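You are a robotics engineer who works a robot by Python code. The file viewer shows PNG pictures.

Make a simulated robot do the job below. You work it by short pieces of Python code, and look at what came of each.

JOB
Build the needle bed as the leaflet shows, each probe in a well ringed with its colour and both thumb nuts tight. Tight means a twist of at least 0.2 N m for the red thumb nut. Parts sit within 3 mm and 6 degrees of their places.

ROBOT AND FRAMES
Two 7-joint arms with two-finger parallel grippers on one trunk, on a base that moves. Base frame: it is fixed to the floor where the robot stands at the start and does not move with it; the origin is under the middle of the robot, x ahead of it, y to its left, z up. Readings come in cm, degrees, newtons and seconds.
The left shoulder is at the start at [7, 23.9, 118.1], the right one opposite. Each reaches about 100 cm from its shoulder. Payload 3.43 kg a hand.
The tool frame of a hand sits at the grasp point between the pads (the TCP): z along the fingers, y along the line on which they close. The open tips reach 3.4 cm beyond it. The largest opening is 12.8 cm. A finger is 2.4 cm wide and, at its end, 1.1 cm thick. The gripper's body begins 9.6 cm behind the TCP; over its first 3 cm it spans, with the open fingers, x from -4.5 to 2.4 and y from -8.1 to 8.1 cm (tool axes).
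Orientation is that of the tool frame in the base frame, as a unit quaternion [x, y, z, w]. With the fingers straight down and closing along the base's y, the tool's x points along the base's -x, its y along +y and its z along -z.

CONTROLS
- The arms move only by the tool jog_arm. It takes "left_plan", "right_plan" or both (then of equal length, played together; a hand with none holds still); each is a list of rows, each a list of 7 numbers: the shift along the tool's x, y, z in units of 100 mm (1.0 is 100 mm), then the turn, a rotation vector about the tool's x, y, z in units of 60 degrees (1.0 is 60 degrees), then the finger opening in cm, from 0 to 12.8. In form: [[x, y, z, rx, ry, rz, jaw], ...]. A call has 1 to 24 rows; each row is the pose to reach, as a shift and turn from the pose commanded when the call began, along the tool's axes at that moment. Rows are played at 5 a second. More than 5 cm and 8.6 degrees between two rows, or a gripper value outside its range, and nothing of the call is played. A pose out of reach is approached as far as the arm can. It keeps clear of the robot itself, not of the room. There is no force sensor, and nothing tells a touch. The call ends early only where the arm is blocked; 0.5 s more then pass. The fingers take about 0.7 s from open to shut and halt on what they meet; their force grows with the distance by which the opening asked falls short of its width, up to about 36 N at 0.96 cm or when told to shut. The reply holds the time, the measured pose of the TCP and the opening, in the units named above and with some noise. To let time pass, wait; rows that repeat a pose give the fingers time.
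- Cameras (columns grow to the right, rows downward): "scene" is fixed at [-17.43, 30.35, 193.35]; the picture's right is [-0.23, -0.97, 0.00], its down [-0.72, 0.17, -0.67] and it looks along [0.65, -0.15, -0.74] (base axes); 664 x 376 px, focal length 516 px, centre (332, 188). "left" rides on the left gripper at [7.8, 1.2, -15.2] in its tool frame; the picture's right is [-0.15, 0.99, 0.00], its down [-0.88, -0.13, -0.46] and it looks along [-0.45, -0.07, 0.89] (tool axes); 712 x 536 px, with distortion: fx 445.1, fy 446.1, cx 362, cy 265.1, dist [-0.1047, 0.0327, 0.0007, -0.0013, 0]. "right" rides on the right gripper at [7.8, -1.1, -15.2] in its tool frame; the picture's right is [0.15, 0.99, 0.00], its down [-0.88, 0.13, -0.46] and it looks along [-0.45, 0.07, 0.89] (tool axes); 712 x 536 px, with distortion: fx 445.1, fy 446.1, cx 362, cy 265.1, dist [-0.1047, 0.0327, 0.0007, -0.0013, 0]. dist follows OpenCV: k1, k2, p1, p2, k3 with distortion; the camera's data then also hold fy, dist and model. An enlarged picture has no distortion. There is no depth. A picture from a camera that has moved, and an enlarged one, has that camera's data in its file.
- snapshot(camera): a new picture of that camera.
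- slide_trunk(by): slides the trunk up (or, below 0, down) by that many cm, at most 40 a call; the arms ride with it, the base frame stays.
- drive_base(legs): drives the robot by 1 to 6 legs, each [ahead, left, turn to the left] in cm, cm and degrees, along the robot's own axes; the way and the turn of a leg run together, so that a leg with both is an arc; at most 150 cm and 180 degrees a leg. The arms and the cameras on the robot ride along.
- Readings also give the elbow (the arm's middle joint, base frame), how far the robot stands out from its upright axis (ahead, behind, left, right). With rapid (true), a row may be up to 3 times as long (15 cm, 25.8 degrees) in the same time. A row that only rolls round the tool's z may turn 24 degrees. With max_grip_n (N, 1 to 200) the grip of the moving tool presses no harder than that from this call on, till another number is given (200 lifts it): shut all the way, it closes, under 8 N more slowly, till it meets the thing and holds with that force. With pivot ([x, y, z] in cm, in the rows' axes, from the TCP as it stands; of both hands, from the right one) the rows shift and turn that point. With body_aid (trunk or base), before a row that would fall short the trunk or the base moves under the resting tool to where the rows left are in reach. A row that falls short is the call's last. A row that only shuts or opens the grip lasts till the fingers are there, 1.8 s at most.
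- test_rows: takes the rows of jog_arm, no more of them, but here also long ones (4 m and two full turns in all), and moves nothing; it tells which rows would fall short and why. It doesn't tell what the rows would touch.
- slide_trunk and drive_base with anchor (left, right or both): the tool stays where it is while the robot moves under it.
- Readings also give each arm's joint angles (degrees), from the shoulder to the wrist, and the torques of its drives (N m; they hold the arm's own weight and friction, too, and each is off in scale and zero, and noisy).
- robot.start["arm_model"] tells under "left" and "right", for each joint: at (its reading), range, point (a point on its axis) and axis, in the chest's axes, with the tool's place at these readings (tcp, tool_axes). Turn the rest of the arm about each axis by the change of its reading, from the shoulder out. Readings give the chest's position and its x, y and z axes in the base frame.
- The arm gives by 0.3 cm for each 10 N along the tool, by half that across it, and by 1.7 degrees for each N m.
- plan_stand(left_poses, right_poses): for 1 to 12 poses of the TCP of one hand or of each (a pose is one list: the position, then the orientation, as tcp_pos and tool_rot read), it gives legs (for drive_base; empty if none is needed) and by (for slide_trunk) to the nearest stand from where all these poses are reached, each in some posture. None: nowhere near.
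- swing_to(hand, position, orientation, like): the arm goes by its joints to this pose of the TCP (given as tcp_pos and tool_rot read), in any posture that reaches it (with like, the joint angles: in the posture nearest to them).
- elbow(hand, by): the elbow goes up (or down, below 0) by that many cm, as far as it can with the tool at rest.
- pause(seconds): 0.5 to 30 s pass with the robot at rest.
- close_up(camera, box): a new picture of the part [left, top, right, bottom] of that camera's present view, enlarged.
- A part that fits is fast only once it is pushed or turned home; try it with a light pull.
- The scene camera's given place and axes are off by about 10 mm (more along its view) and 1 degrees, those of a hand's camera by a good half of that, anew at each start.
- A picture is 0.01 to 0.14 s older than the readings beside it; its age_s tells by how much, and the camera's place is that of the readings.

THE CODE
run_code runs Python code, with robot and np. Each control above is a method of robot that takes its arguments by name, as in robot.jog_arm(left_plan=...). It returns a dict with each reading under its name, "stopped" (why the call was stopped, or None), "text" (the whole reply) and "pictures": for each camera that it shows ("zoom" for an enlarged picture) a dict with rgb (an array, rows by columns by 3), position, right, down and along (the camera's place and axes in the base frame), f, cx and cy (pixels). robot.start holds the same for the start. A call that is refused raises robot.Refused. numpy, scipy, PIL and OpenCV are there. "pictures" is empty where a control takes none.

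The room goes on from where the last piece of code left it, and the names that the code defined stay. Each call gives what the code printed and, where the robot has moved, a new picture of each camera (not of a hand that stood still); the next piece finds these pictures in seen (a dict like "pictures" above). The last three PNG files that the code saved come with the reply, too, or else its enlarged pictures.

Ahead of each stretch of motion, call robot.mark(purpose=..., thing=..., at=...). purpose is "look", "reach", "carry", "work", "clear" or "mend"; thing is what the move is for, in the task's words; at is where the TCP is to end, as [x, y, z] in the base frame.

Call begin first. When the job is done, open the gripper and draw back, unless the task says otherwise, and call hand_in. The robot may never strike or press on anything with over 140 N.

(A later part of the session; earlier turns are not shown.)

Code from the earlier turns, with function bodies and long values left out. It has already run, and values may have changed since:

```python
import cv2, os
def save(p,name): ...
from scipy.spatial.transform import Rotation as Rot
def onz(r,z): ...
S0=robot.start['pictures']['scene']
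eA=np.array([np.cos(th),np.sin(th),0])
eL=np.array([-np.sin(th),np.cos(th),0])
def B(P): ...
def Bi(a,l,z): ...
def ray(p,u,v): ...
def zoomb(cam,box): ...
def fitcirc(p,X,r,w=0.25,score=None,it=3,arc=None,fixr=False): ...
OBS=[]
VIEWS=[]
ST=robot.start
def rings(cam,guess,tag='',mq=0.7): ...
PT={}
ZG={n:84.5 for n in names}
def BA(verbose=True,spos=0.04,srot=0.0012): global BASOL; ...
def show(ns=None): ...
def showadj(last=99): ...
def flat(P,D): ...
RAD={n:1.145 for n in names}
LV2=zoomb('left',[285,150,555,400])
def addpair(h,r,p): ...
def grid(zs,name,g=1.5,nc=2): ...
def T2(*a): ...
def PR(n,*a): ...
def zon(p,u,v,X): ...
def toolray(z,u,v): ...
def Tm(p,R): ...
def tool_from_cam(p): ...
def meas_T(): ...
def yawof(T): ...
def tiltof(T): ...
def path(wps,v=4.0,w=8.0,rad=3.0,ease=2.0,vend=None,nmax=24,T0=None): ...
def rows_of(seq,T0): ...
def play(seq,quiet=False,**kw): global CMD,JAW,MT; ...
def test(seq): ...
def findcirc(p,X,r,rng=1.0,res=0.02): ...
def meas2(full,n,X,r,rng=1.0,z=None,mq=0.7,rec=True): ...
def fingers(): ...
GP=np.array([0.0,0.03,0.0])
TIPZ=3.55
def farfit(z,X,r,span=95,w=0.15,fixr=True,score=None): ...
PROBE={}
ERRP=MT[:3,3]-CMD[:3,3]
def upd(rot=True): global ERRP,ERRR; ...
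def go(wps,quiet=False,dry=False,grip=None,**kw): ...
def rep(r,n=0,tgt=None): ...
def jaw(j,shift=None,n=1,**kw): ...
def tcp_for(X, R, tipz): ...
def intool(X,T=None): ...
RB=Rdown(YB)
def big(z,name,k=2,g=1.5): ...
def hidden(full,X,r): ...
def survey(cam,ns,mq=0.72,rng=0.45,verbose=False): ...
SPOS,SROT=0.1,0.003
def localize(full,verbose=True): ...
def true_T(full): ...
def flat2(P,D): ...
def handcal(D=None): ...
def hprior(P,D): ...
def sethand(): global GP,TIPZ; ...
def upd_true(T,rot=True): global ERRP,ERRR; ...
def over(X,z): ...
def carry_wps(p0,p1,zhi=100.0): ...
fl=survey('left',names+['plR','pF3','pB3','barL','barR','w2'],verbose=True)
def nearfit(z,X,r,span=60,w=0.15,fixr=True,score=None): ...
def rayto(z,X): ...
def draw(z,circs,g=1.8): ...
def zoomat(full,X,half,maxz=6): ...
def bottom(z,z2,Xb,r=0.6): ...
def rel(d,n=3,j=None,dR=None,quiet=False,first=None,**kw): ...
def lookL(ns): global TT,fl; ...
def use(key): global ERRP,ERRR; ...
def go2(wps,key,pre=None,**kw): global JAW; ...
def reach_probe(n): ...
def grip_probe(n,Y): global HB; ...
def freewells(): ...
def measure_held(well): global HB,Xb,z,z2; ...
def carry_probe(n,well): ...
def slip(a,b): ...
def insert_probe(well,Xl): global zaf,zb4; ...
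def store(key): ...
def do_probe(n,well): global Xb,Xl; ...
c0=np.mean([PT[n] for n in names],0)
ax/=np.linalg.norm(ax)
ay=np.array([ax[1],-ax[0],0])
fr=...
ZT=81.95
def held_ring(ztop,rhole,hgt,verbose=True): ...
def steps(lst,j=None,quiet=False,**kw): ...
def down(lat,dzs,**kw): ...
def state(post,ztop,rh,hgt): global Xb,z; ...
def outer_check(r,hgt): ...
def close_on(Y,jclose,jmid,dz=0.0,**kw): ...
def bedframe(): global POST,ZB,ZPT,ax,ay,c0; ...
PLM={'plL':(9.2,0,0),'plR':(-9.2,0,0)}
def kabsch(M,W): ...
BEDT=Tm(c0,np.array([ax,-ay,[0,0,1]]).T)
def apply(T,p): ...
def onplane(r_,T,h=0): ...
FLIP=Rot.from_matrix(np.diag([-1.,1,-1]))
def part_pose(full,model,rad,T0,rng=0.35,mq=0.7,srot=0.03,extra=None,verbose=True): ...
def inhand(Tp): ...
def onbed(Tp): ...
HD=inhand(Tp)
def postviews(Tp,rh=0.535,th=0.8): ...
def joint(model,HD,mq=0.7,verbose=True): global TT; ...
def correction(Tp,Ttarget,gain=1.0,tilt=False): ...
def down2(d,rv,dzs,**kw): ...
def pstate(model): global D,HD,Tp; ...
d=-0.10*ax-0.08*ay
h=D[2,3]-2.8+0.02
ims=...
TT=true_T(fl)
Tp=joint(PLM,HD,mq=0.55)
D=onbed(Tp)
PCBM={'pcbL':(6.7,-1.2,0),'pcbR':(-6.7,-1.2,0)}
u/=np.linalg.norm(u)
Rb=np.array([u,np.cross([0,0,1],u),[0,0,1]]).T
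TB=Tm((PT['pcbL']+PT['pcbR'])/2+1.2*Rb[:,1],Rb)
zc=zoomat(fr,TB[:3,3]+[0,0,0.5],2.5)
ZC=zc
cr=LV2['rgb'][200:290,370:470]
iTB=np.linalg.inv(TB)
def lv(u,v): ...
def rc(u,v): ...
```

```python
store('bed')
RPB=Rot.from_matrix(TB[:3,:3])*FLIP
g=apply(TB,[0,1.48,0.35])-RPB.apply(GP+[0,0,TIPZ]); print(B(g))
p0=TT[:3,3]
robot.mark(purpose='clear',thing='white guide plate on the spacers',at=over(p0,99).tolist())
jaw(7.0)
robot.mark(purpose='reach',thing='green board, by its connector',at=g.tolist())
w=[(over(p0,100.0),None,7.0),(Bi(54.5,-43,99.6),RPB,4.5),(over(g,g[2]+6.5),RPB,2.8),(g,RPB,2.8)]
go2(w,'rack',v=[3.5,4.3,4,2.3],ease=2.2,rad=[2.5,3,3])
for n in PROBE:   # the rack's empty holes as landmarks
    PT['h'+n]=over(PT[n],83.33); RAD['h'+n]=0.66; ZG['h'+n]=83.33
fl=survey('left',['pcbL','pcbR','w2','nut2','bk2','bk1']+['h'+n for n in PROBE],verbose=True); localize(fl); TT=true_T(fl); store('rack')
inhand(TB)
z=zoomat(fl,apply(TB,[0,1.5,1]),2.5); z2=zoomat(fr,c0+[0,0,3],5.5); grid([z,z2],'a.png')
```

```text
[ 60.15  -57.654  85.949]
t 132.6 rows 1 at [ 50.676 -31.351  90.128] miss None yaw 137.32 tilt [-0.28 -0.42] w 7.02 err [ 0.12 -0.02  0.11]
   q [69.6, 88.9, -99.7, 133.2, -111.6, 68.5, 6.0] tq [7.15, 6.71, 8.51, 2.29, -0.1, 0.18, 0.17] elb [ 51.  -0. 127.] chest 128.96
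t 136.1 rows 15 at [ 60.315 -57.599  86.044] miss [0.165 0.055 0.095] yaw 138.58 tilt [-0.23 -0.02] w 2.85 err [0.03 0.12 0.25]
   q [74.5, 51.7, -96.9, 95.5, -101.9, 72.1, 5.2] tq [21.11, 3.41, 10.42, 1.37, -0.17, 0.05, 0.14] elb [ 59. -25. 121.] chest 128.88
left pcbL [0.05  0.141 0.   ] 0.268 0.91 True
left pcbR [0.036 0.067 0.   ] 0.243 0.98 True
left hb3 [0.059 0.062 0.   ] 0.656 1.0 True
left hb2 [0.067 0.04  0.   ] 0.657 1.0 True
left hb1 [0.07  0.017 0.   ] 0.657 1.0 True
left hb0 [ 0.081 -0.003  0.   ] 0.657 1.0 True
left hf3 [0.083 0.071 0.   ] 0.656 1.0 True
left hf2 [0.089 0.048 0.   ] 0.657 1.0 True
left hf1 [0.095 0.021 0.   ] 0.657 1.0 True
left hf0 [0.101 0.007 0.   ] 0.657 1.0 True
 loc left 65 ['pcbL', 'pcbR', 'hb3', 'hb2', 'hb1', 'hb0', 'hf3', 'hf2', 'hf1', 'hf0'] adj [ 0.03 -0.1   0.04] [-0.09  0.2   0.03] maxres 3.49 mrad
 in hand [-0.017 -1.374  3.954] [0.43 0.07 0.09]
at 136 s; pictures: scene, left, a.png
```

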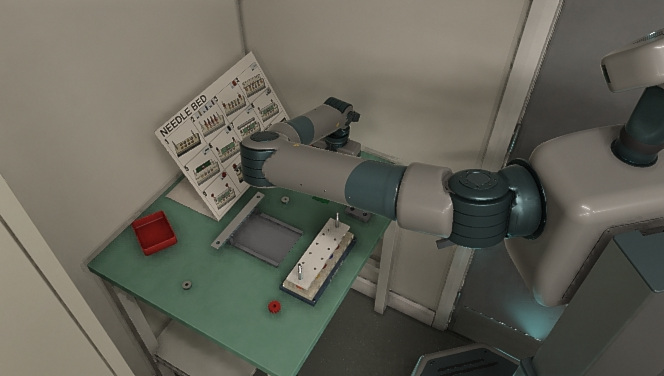

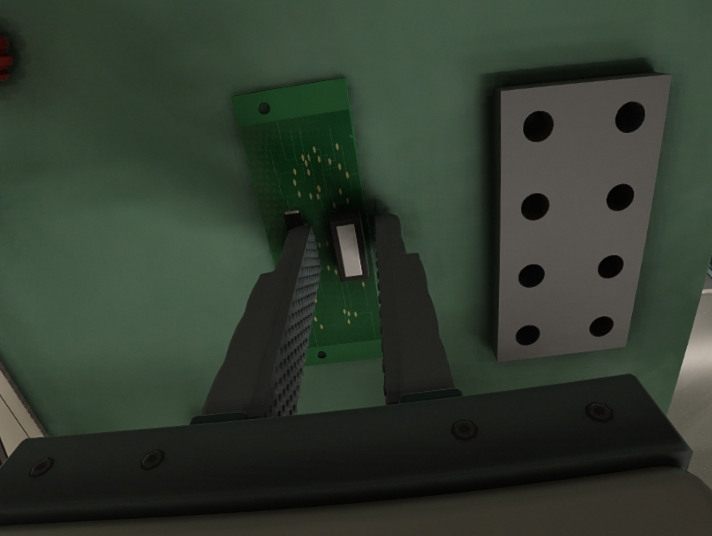

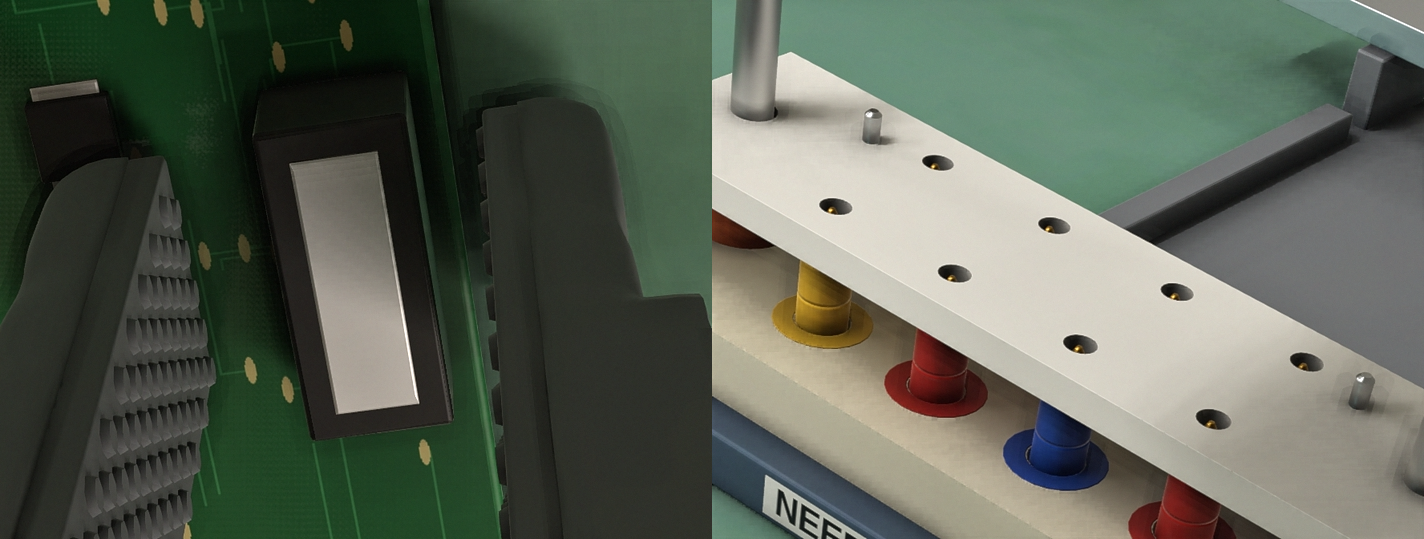

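```python
BA(spos=SPOS,srot=SROT,verbose=False); sethand(); bedframe(); fr['adj']=VIEWS[fr['vid']]['adj']; fl['adj']=VIEWS[fl['vid']]['adj']; TT=true_T(fl); show(['hb2','pcbL','pcbR'])
u=PT['pcbL']-PT['pcbR']; u[2]=0; u/=np.linalg.norm(u); Rb=np.array([u,np.cross([0,0,1],u),[0,0,1]]).T
TB=Tm((PT['pcbL']+PT['pcbR'])/2+1.2*Rb[:,1],Rb); inhand(TB)
Y=intool(apply(TB,[0,1.48,0.25]),TT)-GP; print(Y)
close_on([0,Y[1],0],0.55,2.2,dz=Y[2]-TIPZ)
RACKH=['h'+n for n in PROBE]
lookL(RACKH); HD=inhand(TB)
zh=zoomat(fl,PT['pcbR'],1.2); X2,r_,q=fitcirc(zh,PT['pcbR'],0.25,w=0.12); print('near hole moved',B(X2-PT['pcbR']),r_,q)
for n in ('pcbL','pcbR'):
    zq=zoomat(fr,PT[n],1.0); X3,r_,q=fitcirc(zq,PT[n],0.25,w=0.15); print('right cam',n,B(X3-PT[n]),r_,q)
# plate in place
TPL=BEDT@Tm([0,0,2.8],np.eye(3)); es=[]
for n,m in PLM.items():
    if n[1]=='l': continue
    X=apply(TPL,m); zq=zoomat(fr,X,1.0); X2,r_,q=fitcirc(zq,X,0.355,w=0.1,score=lambda I:I.sum(-1)); es.append(apply(np.linalg.inv(TPL),X2)-m); print(n,es[-1],round(r_,3),q)
ims=[draw(zoomat(fr,apply(TPL,[s*6.7,-1.2,0.4]),1.0,maxz=10),[(apply(TPL,[s*6.7,-1.2,0.69]),0.08,(0,255,0)),(apply(TPL,[s*6.7,-1.2,0]),0.2,(0,255,0))],1.3) for s in (1,-1)]
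grid(ims+[draw(zh,[(PT['pcbR'],0.25,(255,0,255))],2.2)],'a.png',g=1)
```

```text
hand [-0.018 -0.004  3.473  0.091]
bed [ 50.442 -31.488  84.955] 137.43363081168116
hb2 [ 51.58  -58.753  83.33 ] +- [1.662 0.044 3.   ]
pcbL [ 62.691 -50.869  82.131] +- [0.042 0.043 0.085]
pcbR [ 62.978 -64.273  82.129] +- [0.05  0.047 0.088]
 in hand [-0.008 -1.353  3.823] [ 0.25 -0.1   0.1 ]
[-0.01   0.128  3.579]
t 136.8 rows 2 at [ 60.166 -57.666  86.016] miss None yaw 138.57 tilt [-0.14  0.13] w 1.28 err [0.01 0.05 0.33]
   q [74.4, 51.5, -96.9, 95.5, -101.9, 72.2, 5.2] tq [20.49, 2.66, 9.77, 1.72, 0.12, -0.19, 0.23] elb [ 59. -25. 121.] chest 128.89
 loc left 66 ['hb3', 'hb2', 'hb1', 'hb0', 'hf3', 'hf2', 'hf1', 'hf0'] adj [ 0.05  0.02 -0.09] [-0.07 -0.01 -0.03] maxres 0.21 mrad
 in hand [-0.014 -1.438  3.788] [0.19 0.08 0.01]
near hole moved [ 0.106 -0.001  0.   ] 0.24088772073946552 0.9666666666666667
right cam pcbL [0.034 0.002 0.   ] 0.2506260158166674 0.9555555555555556
right cam pcbR [ 0.133 -0.01   0.   ] 0.2500513761131165 0.8333333333333334
pF0 [-0.036 -0.008  0.   ] 0.354 1.0
pB0 [-0.044 -0.003  0.   ] 0.355 1.0
pF1 [-0.044 -0.005  0.   ] 0.356 1.0
pB1 [-0.043 -0.003  0.   ] 0.356 1.0
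pF2 [-0.043 -0.002  0.   ] 0.356 1.0
pB2 [-0.041 -0.01   0.   ] 0.356 1.0
pF3 [-0.042 -0.002  0.   ] 0.356 1.0
pB3 [-0.037 -0.018  0.   ] 0.356 1.0
at 137 s; pictures: scene, left, a.png
```

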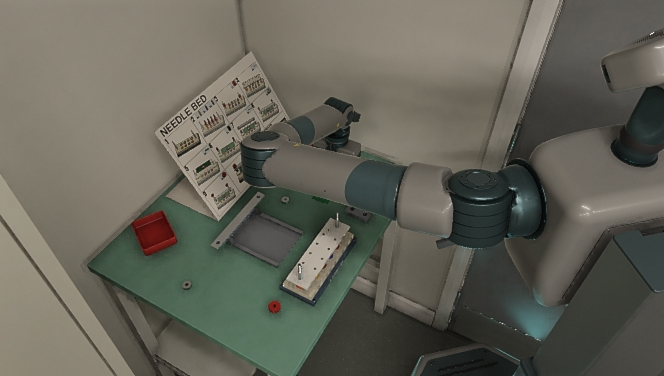

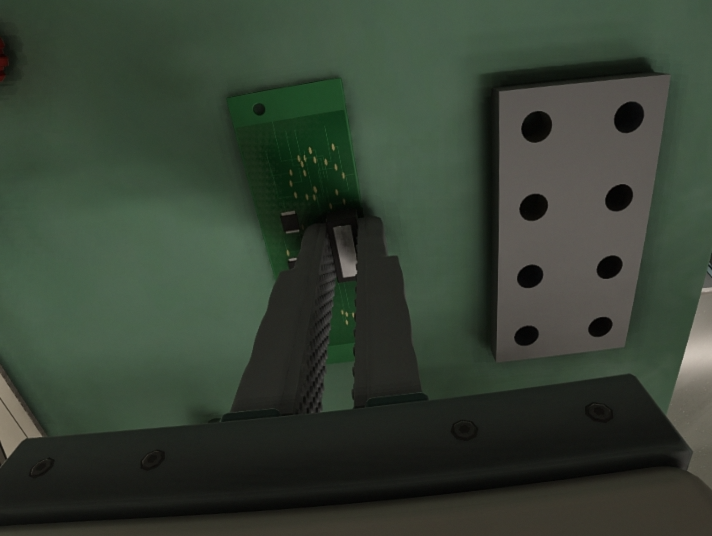

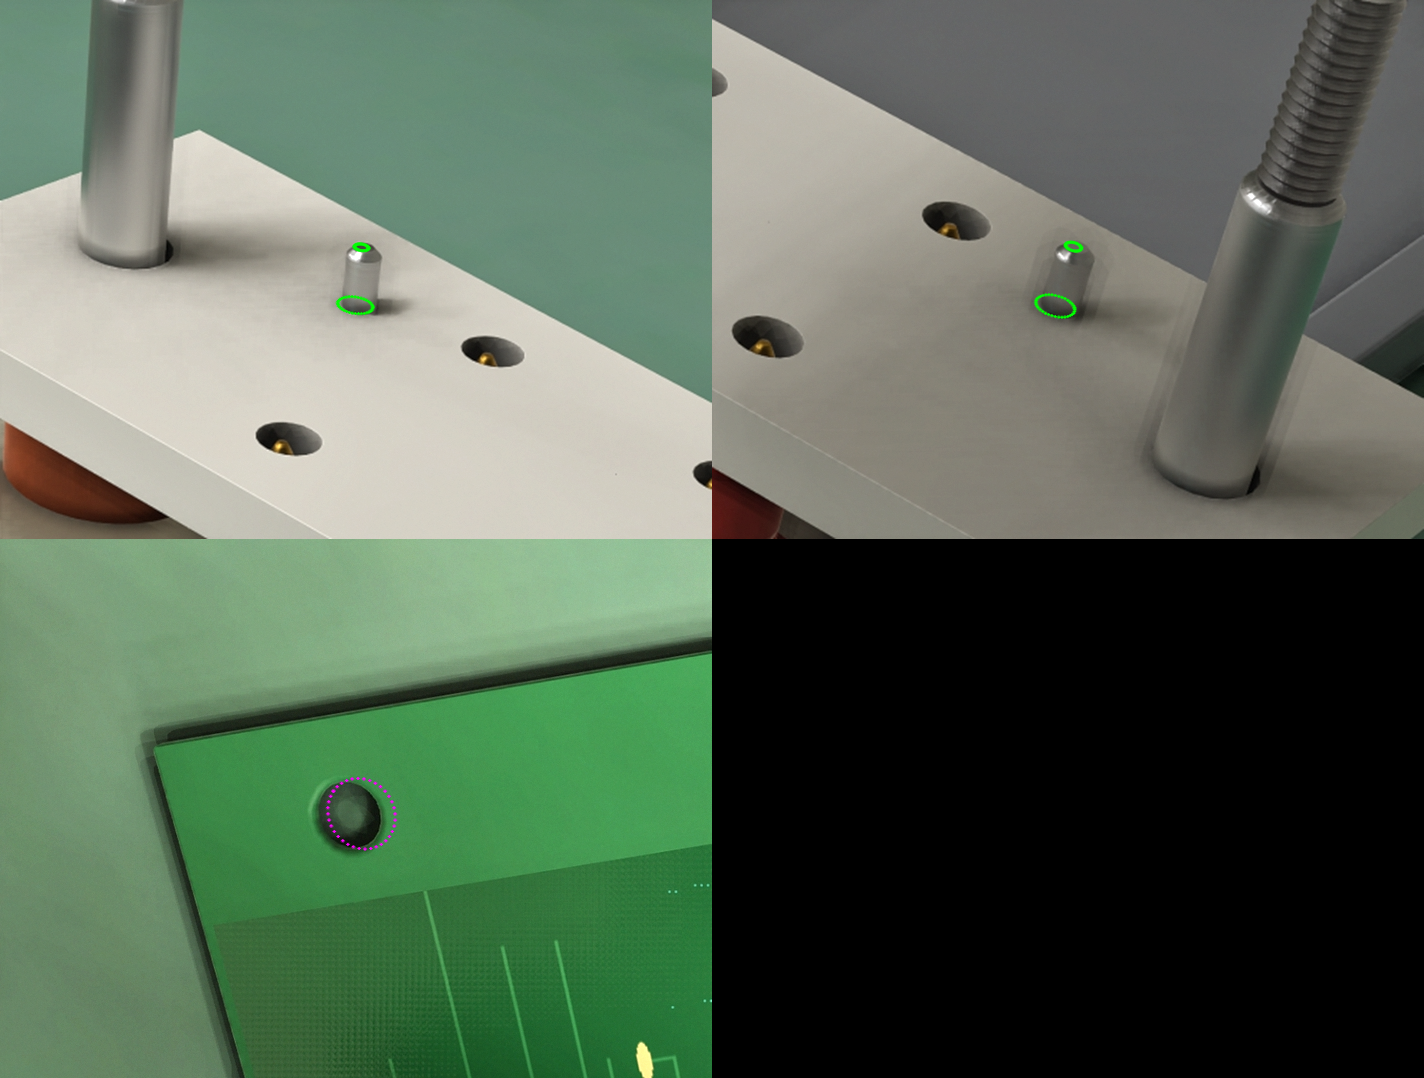

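```python
TPL=BEDT@Tm([-0.041,-0.006,2.8],np.eye(3))
hl,hr=PT['pcbL']+Bi(0.025,0,0),PT['pcbR']+Bi(0.115,-0.003,0)
def board_T(hl,hr):
    u=hl-hr; u/=np.linalg.norm(u); y=np.cross([0,0,1],u); y/=np.linalg.norm(y); Rb=np.array([u,y,np.cross(u,y)]).T
    return Tm((hl+hr)/2+1.2*Rb[:,1],Rb)
TB=board_T(hl,hr); HD=inhand(TB); BTH=0.17
Tt=TPL@Tm([0,0,0.69+0.45+BTH],np.eye(3))@np.linalg.inv(HD); tgt=Tt[:3,3]; Rt=Rot.from_matrix(Tt[:3,:3])
robot.mark(purpose='carry',thing='green board onto the locating pins',at=(tgt-[0,0,1.14]).tolist())
p0=TT[:3,3]; zhi=95.6+3.95
w=[(over(p0,p0[2]+7.5),None,None),(Bi(56.3,-45,zhi),Rt,None),(over(tgt,zhi+0.6),Rt,None),(tgt,Rt,None)]
seq=go2(w,'bed',v=[2.6,3.5,3.5,1.8],ease=2.5,rad=[3,3,2.2],dry=True); print(np.array([B(apply(T@HD,[0,0,-BTH])+ERRP) for T,j in seq]))
```

```text
in hand [-0.003 -1.508  3.787] [ 0.19  0.07 -0.38]
18 rows every row is in reach
[[ 61.588 -57.526  82.296]
 [ 61.588 -57.526  83.784]
 [ 61.588 -57.526  86.266]
 [ 61.429 -56.999  88.658]
 [ 60.727 -54.678  90.724]
 [ 59.857 -51.801  92.164]
 [ 58.987 -48.924  93.603]
 [ 58.054 -46.025  94.95 ]
 [ 56.732 -43.052  95.647]
 [ 55.141 -40.12   95.8  ]
 [ 53.541 -37.191  95.931]
 [ 51.94  -34.262  96.061]
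 [ 50.601 -31.813  95.36 ]
 [ 50.438 -31.515  93.704]
 [ 50.438 -31.515  91.986]
 [ 50.438 -31.515  90.269]
 [ 50.438 -31.515  89.238]
 [ 50.438 -31.515  88.894]]
at 137 s; pictures: scene
```

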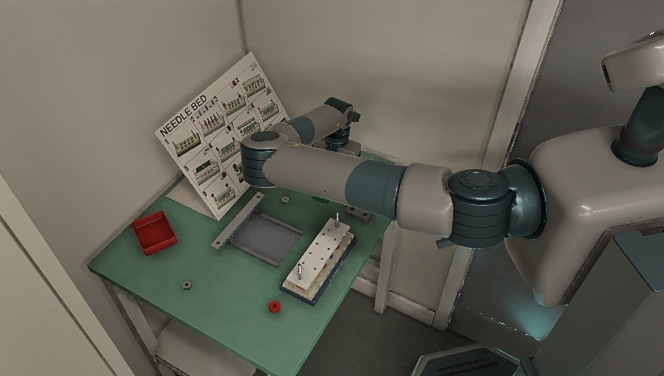

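```python
go2(w,'bed',v=[2.6,3.5,3.5,1.8],ease=2.5,rad=[3,3,2.2])
LMBED=['scLF','scLB','scRF','scRB','barL','barR','w2','nut1']
def board_state():
    global Tp,HD,D,zh
    lookL(LMBED); Tp=joint(PCBM,HD,mq=0.6)
    X=apply(Tp,PCBM['pcbR']); zh=zoomat(fl,X,1.2); X2,r_,q=fitcirc(zh,X,0.245,w=0.1); print(' near hole in grip moved',apply(np.linalg.inv(Tp),X2)-PCBM['pcbR'],round(r_,3),round(q,2))
    D=np.linalg.inv(TPL)@Tp; print(' over plate',D[:3,3].round(3),np.degrees(Rot.from_matrix(D[:3,:3]).as_rotvec()).round(2))
    ims=[]
    for s in (1,-1):
        cs=[(apply(Tp,[6.7*s,-1.2,0]),0.25,(255,255,0)),(apply(TPL,[6.7*s,-1.2,0.69]),0.08,(255,0,255))]
        ims.append(draw(zoomat(fr,apply(Tp,[6.7*s,-1.2,0]),1.5,maxz=8),cs,1.5))
    ims.append(draw(zh,cs,2.0)); ims.append(draw(zoomat(fl,PT['topR'],1.5),[(PT['topR'],0.29,(255,0,255))],1.5))
    grid(ims,'a.png',g=1)
board_state()
```

```text
t 141.0 rows 18 at [ 48.781 -31.528  92.721] miss [-0.168  0.022 -0.14 ] yaw 137.19 tilt [-0.31  0.42] w 1.28 err [-0.24  0.14 -0.06]
   q [71.5, 89.5, -97.8, 137.5, -109.8, 73.1, 8.4] tq [5.97, 5.18, 8.79, 1.98, -0.09, 0.1, 0.06] elb [ 50.   0. 128.] chest 128.99
 loc left 67 [] adj [0. 0. 0.] [0. 0. 0.] maxres None mrad
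Traceback (most recent call last):
  File "code57", line 15, in <module>
    board_state()
    ~~~~~~~~~~~^^
  File "code57", line 6, in board_state
    lookL(LMBED); Tp=joint(PCBM,HD,mq=0.6)
                     ~~~~~^^^^^^^^^^^^^^^^
  File "code49", line 20, in joint
    if verbose: print(' joint',[o[0] for o in ob],'adj',B(s.x[:3]).round(2),np.degrees(s.x[3:]).round(2),'maxres',np.abs(s.fun[:-6]).max().round(1))
                                                                                                                  ~~~~~~~~~~~~~~~~~~~~~~^^
ValueError: zero-size array to reduction operation maximum which has no identity
at 141 s; pictures: scene, left, 1089_zoom.png, 1090_zoom.png, 1091_zoom.png
```

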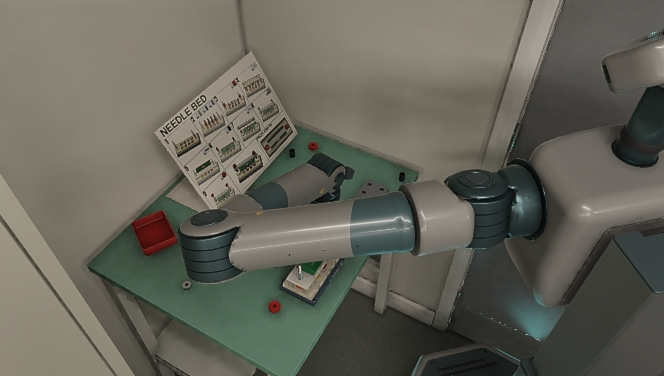

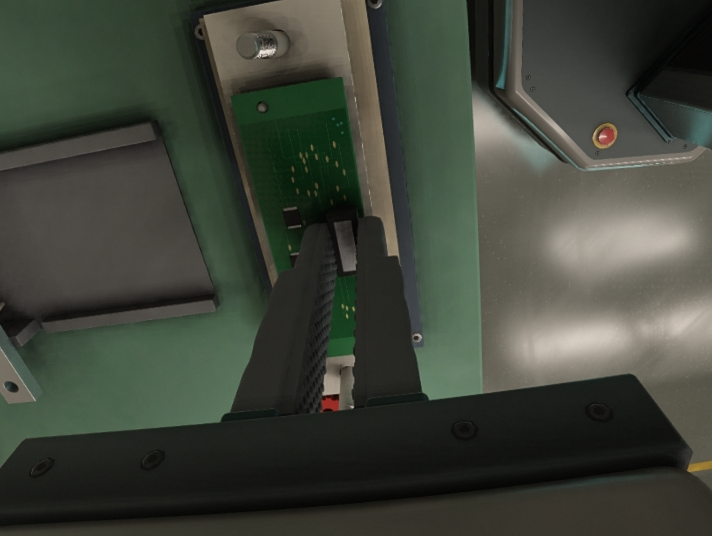

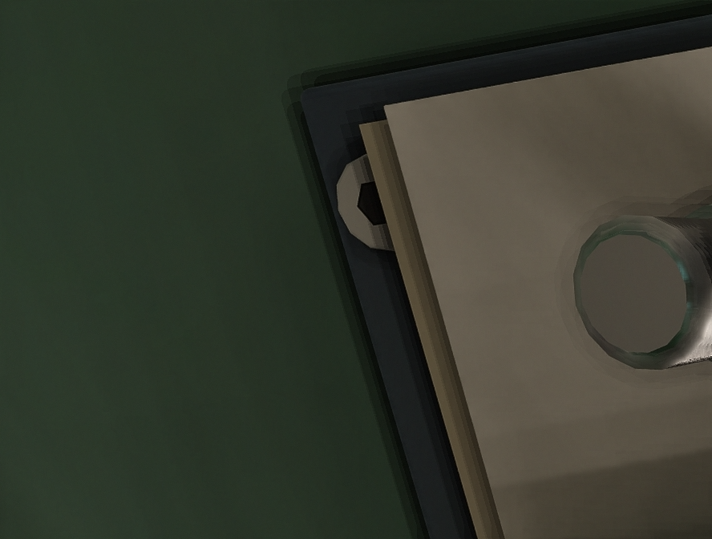

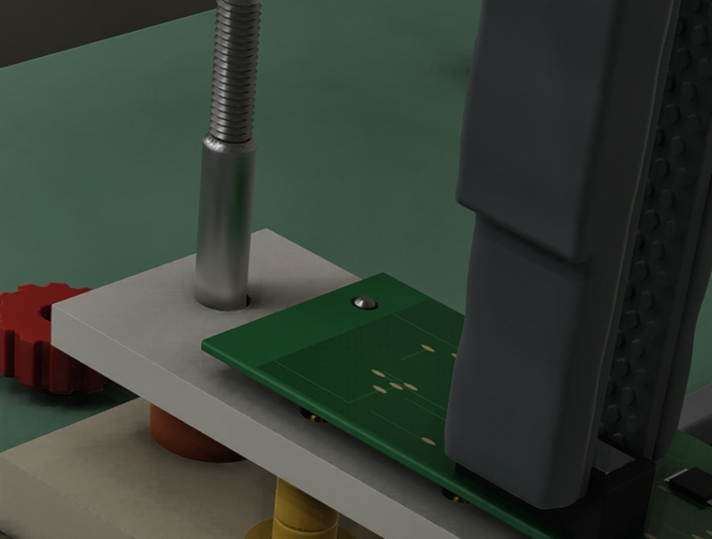

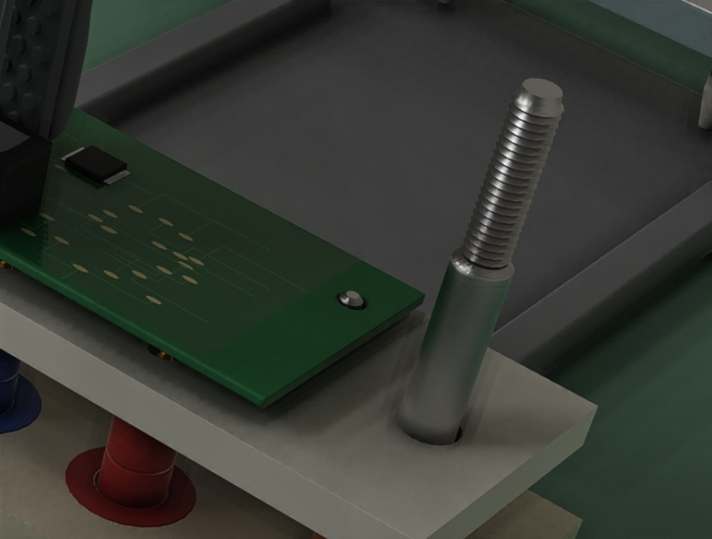

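```python
ims=[zoomat(fr,apply(TPL,[6.7*s,-1.2,0.6]),1.2,maxz=10) for s in (1,-1)]
zh=zoomat(fl,apply(TPL,[-6.7,-1.2,0.7]),1.2); zc=zoomb('left',[286,195,405,284])
grid(ims+[zh,zc],'a.png',g=2.2)
X2,r_,q=fitcirc(zh,findcirc(zh,apply(TPL,[-6.7,-1.2,0.7]),0.245,0.3),0.245,w=0.06); print(intool(X2,TT)-GP,apply(np.linalg.inv(TPL),X2),r_,q, apply(HD,PCBM['pcbR'])-GP)
print(ST['left_gripper_width'],ST['left_joint torques'])
```

```text
[ 6.707 -2.639  4.2  ] [-6.663 -0.926  0.7  ] 0.20663834962477654 0.8777777777777778 [ 6.689 -2.752  3.775]
1.28 [5.97, 5.18, 8.79, 1.98, -0.09, 0.1, 0.06]
at 141 s; pictures: a.png
```

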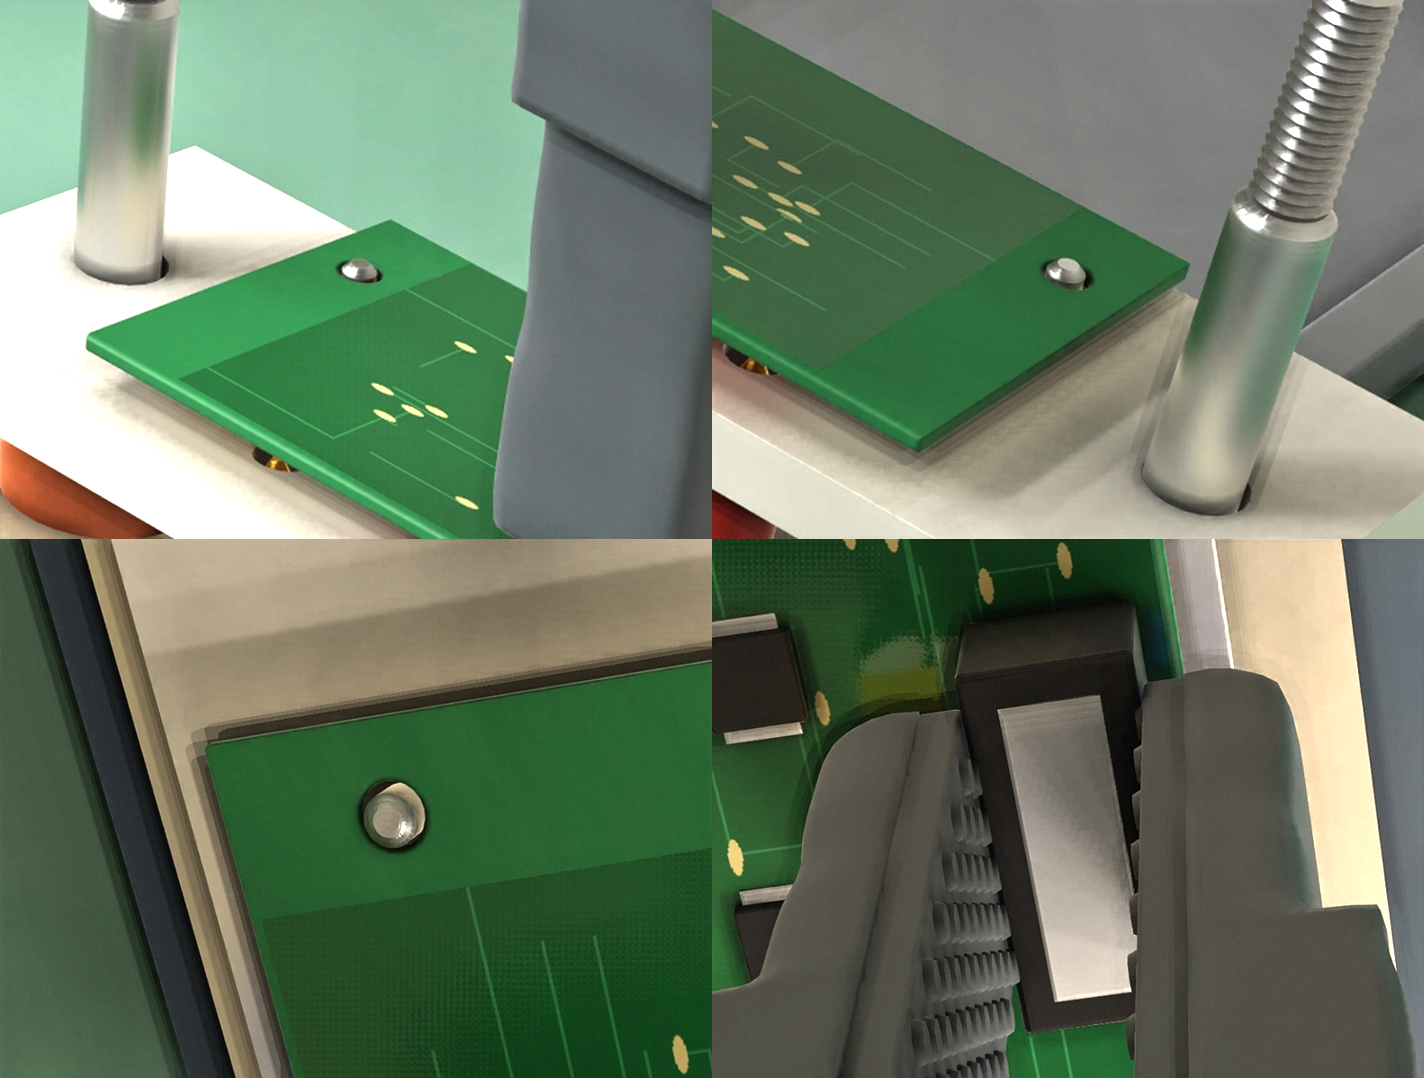

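```python
hs=[zon(ims[0],360,273,apply(TPL,[6.7,-1.2,0]))-TPL[2,3],zon(ims[1],1067-712,276,apply(TPL,[-6.7,-1.2,0]))-TPL[2,3]]; print(hs)
h=np.mean(hs)-BTH+0.03
down(Bi(0.03,0,0),[0.4*h,0.85*h,h])
ims=[draw(zoomat(fr,apply(TPL,[6.7*s,-1.2,0.6]),1.5,maxz=8),[(apply(TPL,[6.7*s,-1.2,BTH]),0.25,(255,255,0))],2) for s in (1,-1)]
grid(ims,'a.png',g=1)
```

```text
[np.float64(0.5725991293961386), np.float64(0.546250102935204)]
t 142.1 rows 3 at [ 49.07  -31.616  92.415] miss None yaw 137.18 tilt [-0.31  0.37] w 1.28 err [0.01 0.05 0.05]
   q [71.2, 89.3, -98.0, 137.3, -110.2, 72.7, 8.5] tq [6.59, 5.68, 8.6, 2.3, -0.09, 0.28, 0.14] elb [ 50.   0. 127.] chest 128.99
at 142 s; pictures: scene, a.png
```

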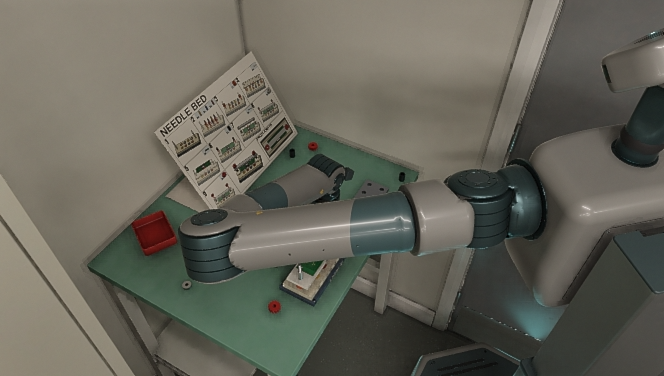

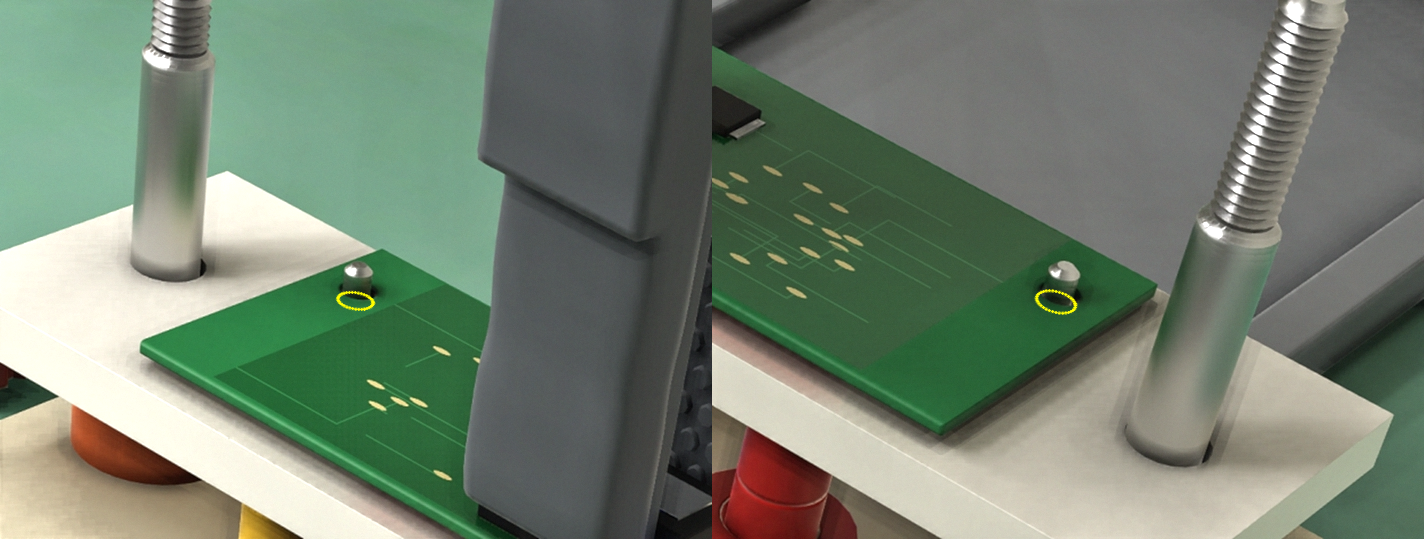

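```python
down(Bi(0,0,0),[0.12,0.18])
robot.mark(purpose='clear',thing='green board on the plate',at=(MT[:3,3]+[0,0,7]).tolist())
jaw(2.6)
ims=[draw(zoomat(fr,apply(TPL,[6.7*s,-1.2,0.6]),1.5,maxz=8),[(apply(TPL,[6.7*s,-1.2,BTH]),0.25,(255,255,0))],2) for s in (1,-1)]
lookL(LMBED)
fs=survey('scene',['w1','nut1','bk1','bk2','nut2','barL']); print(fs['got'])
def atL(r_,l):
    o,d=r_; return o+d*(l-o@eL)/(d@eL)
print('leaf BR',B(onz(ray(S0,297.8,133.8),ZT)),'TR',B(atL(ray(S0,251.5,51.2),-72.2)))
show(['bk1','bk2','nut2'])
ims+=[draw(zoomat(fs,PT[n],3),[(PT[n],0.54,(0,255,0))],2) for n in ('bk1','bk2')]
grid(ims,'a.png',g=1)
```

```text
t 142.7 rows 2 at [ 49.039 -31.756  92.422] miss None yaw 137.21 tilt [-0.21  0.34] w 1.28 err [-0.02 -0.09  0.24]
   q [71.0, 89.2, -98.0, 137.3, -110.5, 72.7, 8.8] tq [6.03, 5.34, 8.6, 2.75, -0.16, -0.31, 0.05] elb [ 51.  -0. 128.] chest 128.99
t 143.2 rows 1 at [ 49.007 -31.695  92.261] miss None yaw 137.1 tilt [0.05 0.  ] w 2.61 err [-0.05 -0.03  0.07]
   q [70.9, 89.3, -98.1, 137.3, -111.0, 72.1, 8.8] tq [6.93, 6.63, 7.9, 2.38, -0.17, 0.07, 0.11] elb [ 50.  -0. 128.] chest 128.99
 loc left 68 [] adj [0. 0. 0.] [0. 0. 0.] maxres None mrad
['w1', 'nut1', 'bk1', 'bk2', 'nut2']
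leaf BR [ 82.497 -72.106  81.95 ] TR [ 97.59  -72.2   108.072]
bk1 [ 44.58  -70.252  83.7  ] +- [1.567 0.64  3.   ]
bk2 [ 78.355 -62.34   84.379] +- [0.064 0.063 0.108]
nut2 [ 74.571 -68.47   83.455] +- [0.072 0.062 0.118]
at 143 s; pictures: scene, left, a.png
```

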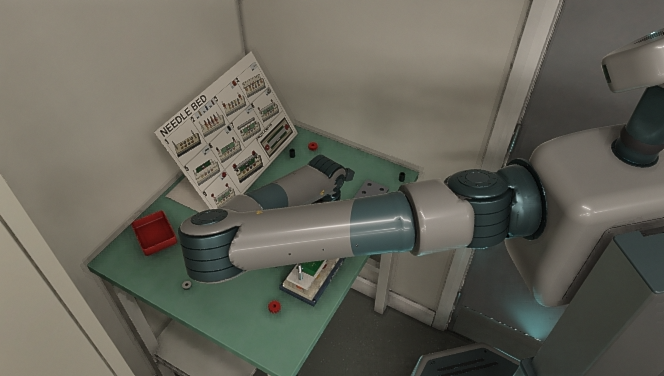

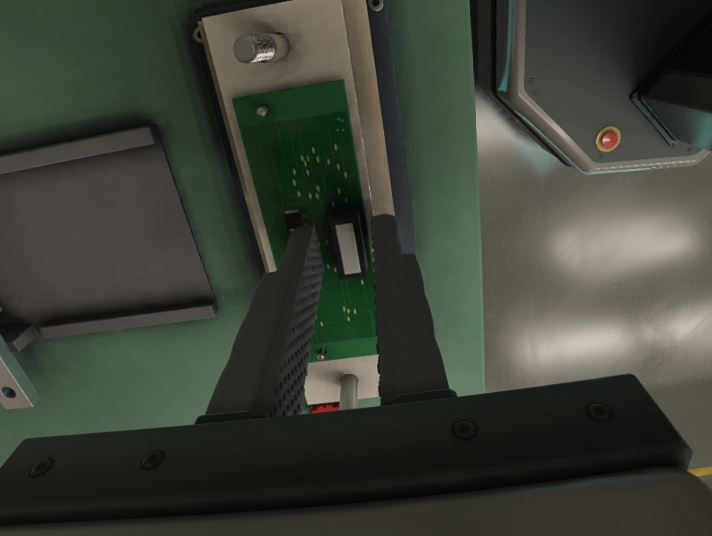

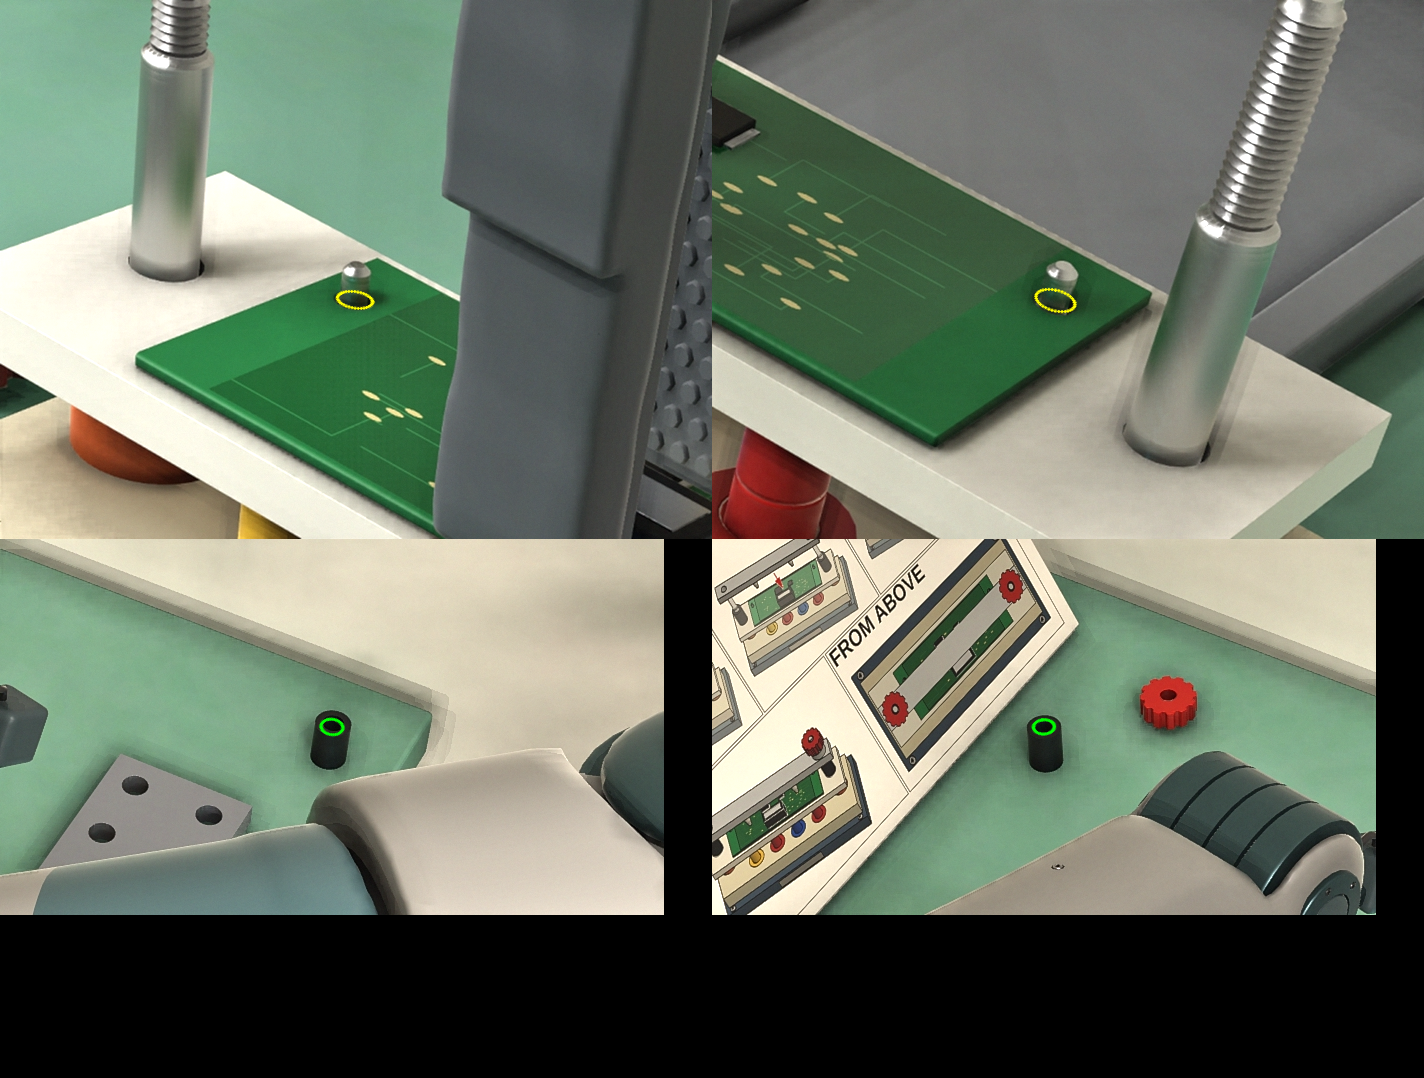

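```python
def rackc(P,D): return np.array([(P['h'+n]-P[n])[:2]/0.01 for n in PROBE])
EXTRA=[flat,flat2,hprior,rackc]; ZG['bk1']=84.38
BA(spos=SPOS,srot=SROT); sethand(); bedframe(); fr['adj']=VIEWS[fr['vid']]['adj']; show(['bk1','bk2','hb2','nut2','w1','w2','nut1'])
TPL=BEDT@Tm([-0.041,-0.006,2.8],np.eye(3))
def lean(R,deg):   # tips toward the right wall (-L)
    return Rot.from_rotvec(-np.radians(deg)*eA)*R
RL=lean(RB,22); print(tiltof(Tm([0,0,0],RL)))
def tcp_on(X,zc,R,back=0.8):  # the pads' middle line crosses X's axis at height zc, 'back' cm before the tips
    return over(X,zc)-R.apply(GP+[0,0,TIPZ-back])
g=tcp_on(PT['bk1'],ZT+1.7,RL); print(B(g))
Tg=Tm(g,RL)
for n,p in dict(cam_front=(9.3,1.2,-14.4),cam_back=(10.9,1.2,-17.5),tip_low=(-1.2,0,3.47),tip_hi=(1.2,0,3.47),body=(2.4,0,-9.6),body2=(-4.5,0,-9.6),wrist=(5.5,0,-23.6)).items(): print(n,B(apply(Tg,p)))
p0=MT[:3,3]; TT=MT.copy()
w=[(over(p0,99.3),None,2.8),(Bi(47.5,-45,99.3),lean(RB,8),3.0),(over(g,g[2]+6),RL,3.2),(over(g,g[2]+3),RL,3.2)]
seq=go2(w,'rack',v=[3.5,4.3,4,2.3],ease=2.2,rad=[2.5,3,3],dry=True)
print(np.array([np.r_[B(apply(T,[0,0,3.47])),B(apply(T,[10.9,1.2,-17.5]))[1]] for T,j in seq]))
```

```text
scene [-0.505 -0.158 -0.877] [ 0.477  0.335 -0.148] +- [0.211 0.203 0.144] [0.081 0.088 0.066]
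left [ 0.746 -0.584 -1.101] [-0.245 -0.126  0.072] +- [0.038 0.047 0.072] [0.046 0.052 0.06 ]
right [-0.114 -0.751 -0.108] [-0.069 -0.001 -0.349] +- [0.067 0.083 0.086] [0.086 0.086 0.086]
cost 104.4 n 907 rms mrad 0.05787872246185687
  worst barL 58 left [0.142 0.302]
  worst pcbR 9 left [-0.281  0.094]
  worst barL 52 left [-0.196 -0.261]
hand [-0.016 -0.004  3.473  0.091]
bed [ 50.442 -31.489  84.957] 137.43242299737912
bk1 [ 44.45  -69.915  84.337] +- [0.124 0.07  0.218]
bk2 [ 78.359 -62.342  84.376] +- [0.061 0.059 0.101]
hb2 [ 51.502 -58.692  83.141] +- [0.043 0.04  0.095]
nut2 [ 74.57  -68.473  83.458] +- [0.067 0.058 0.109]
w1 [75.987 -9.34  82.747] +- [0.048 0.052 0.086]
w2 [ 70.064 -45.429  82.762] +- [0.043 0.045 0.085]
nut1 [ 53.382 -14.853  83.45 ] +- [0.038 0.04  0.083]
[ -0.    -21.463]
[ 44.446 -68.929  86.134]
cam_front [ 43.259 -72.159 102.97 ]
cam_back [ 43.261 -72.481 106.444]
tip_low [ 44.444 -69.116  82.467]
tip_hi [ 44.447 -71.341  83.366]
body [ 44.449 -67.558  95.934]
body2 [ 44.439 -61.16   93.349]
wrist [ 44.453 -65.188 110.076]
15 rows every row is in reach
[[ 49.034 -31.653  89.484 -42.645]
 [ 49.034 -31.653  91.787 -42.645]
 [ 48.976 -32.195  95.04  -43.187]
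 [ 48.561 -36.27   95.715 -46.286]
 [ 48.123 -40.543  95.683 -49.637]
 [ 47.678 -44.809  95.536 -52.962]
 [ 47.218 -48.731  94.747 -56.022]
 [ 46.75  -52.528  93.672 -58.972]
 [ 46.281 -56.325  92.602 -61.912]
 [ 45.813 -60.12   91.536 -64.843]
 [ 45.345 -63.914  90.475 -67.767]
 [ 44.877 -67.706  89.413 -70.679]
 [ 44.569 -70.197  87.71  -72.574]
 [ 44.558 -70.285  86.208 -72.662]
 [ 44.558 -70.285  85.703 -72.662]]
at 143 s; pictures: scene
```

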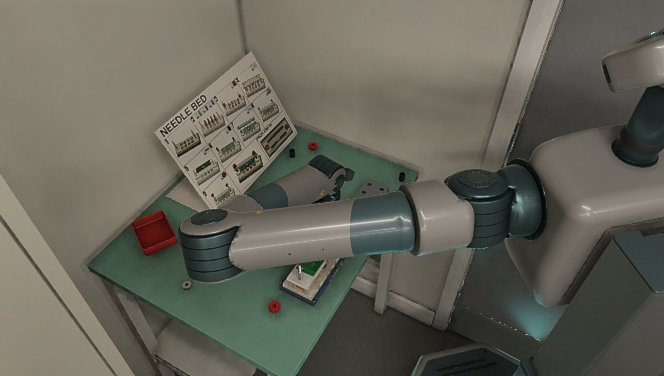

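```python
robot.mark(purpose='reach',thing='black spacer',at=g.tolist())
w=[(over(p0,99.3),None,2.8),(Bi(47.5,-45,99.3),lean(RB,8),3.0),(over(g,g[2]+6),RL,3.2),(g,RL,3.2)]
go2(w,'rack',v=[3.5,4.3,4,2.0],ease=2.2,rad=[2.5,3,3])
fl=survey('left',RACKH+['bk1'],verbose=True); localize(fl); TT=true_T(fl); store('rack')
print(intool(over(PT['bk1'],ZT+1.7),TT)-GP)
z=zoomat(fl,PT['bk1'],1.8); X,r_,q=fitcirc(z,PT['bk1'],0.85,w=0.15); print(B(X),r_,q)
grid([z,zoomat(fr,c0+[0,0,3],6)],'a.png',g=2)
```

```text
t 147.2 rows 17 at [ 44.439 -68.961  85.988] miss [-0.006 -0.032 -0.146] yaw 137.19 tilt [  0.1  -21.24] w 3.24 err [-0.12  0.04  0.06]
   q [68.3, 44.2, -95.4, 113.0, -125.3, 59.3, 34.2] tq [20.79, 2.42, 10.28, 2.61, -0.49, -0.22, 0.07] elb [ 58. -30. 116.] chest 129.06
left bk1 [-0.112  0.004  0.   ] 0.533 0.74 True
 loc left 70 ['bk1'] adj [ 0.08 -0.    0.01] [ 0.06 -0.06 -0.  ] maxres 0.03 mrad
[0.029 0.11  2.532]
[ 44.453 -69.916  84.337] 0.89785927750021 0.9333333333333333
at 147 s; pictures: scene, left, a.png
```

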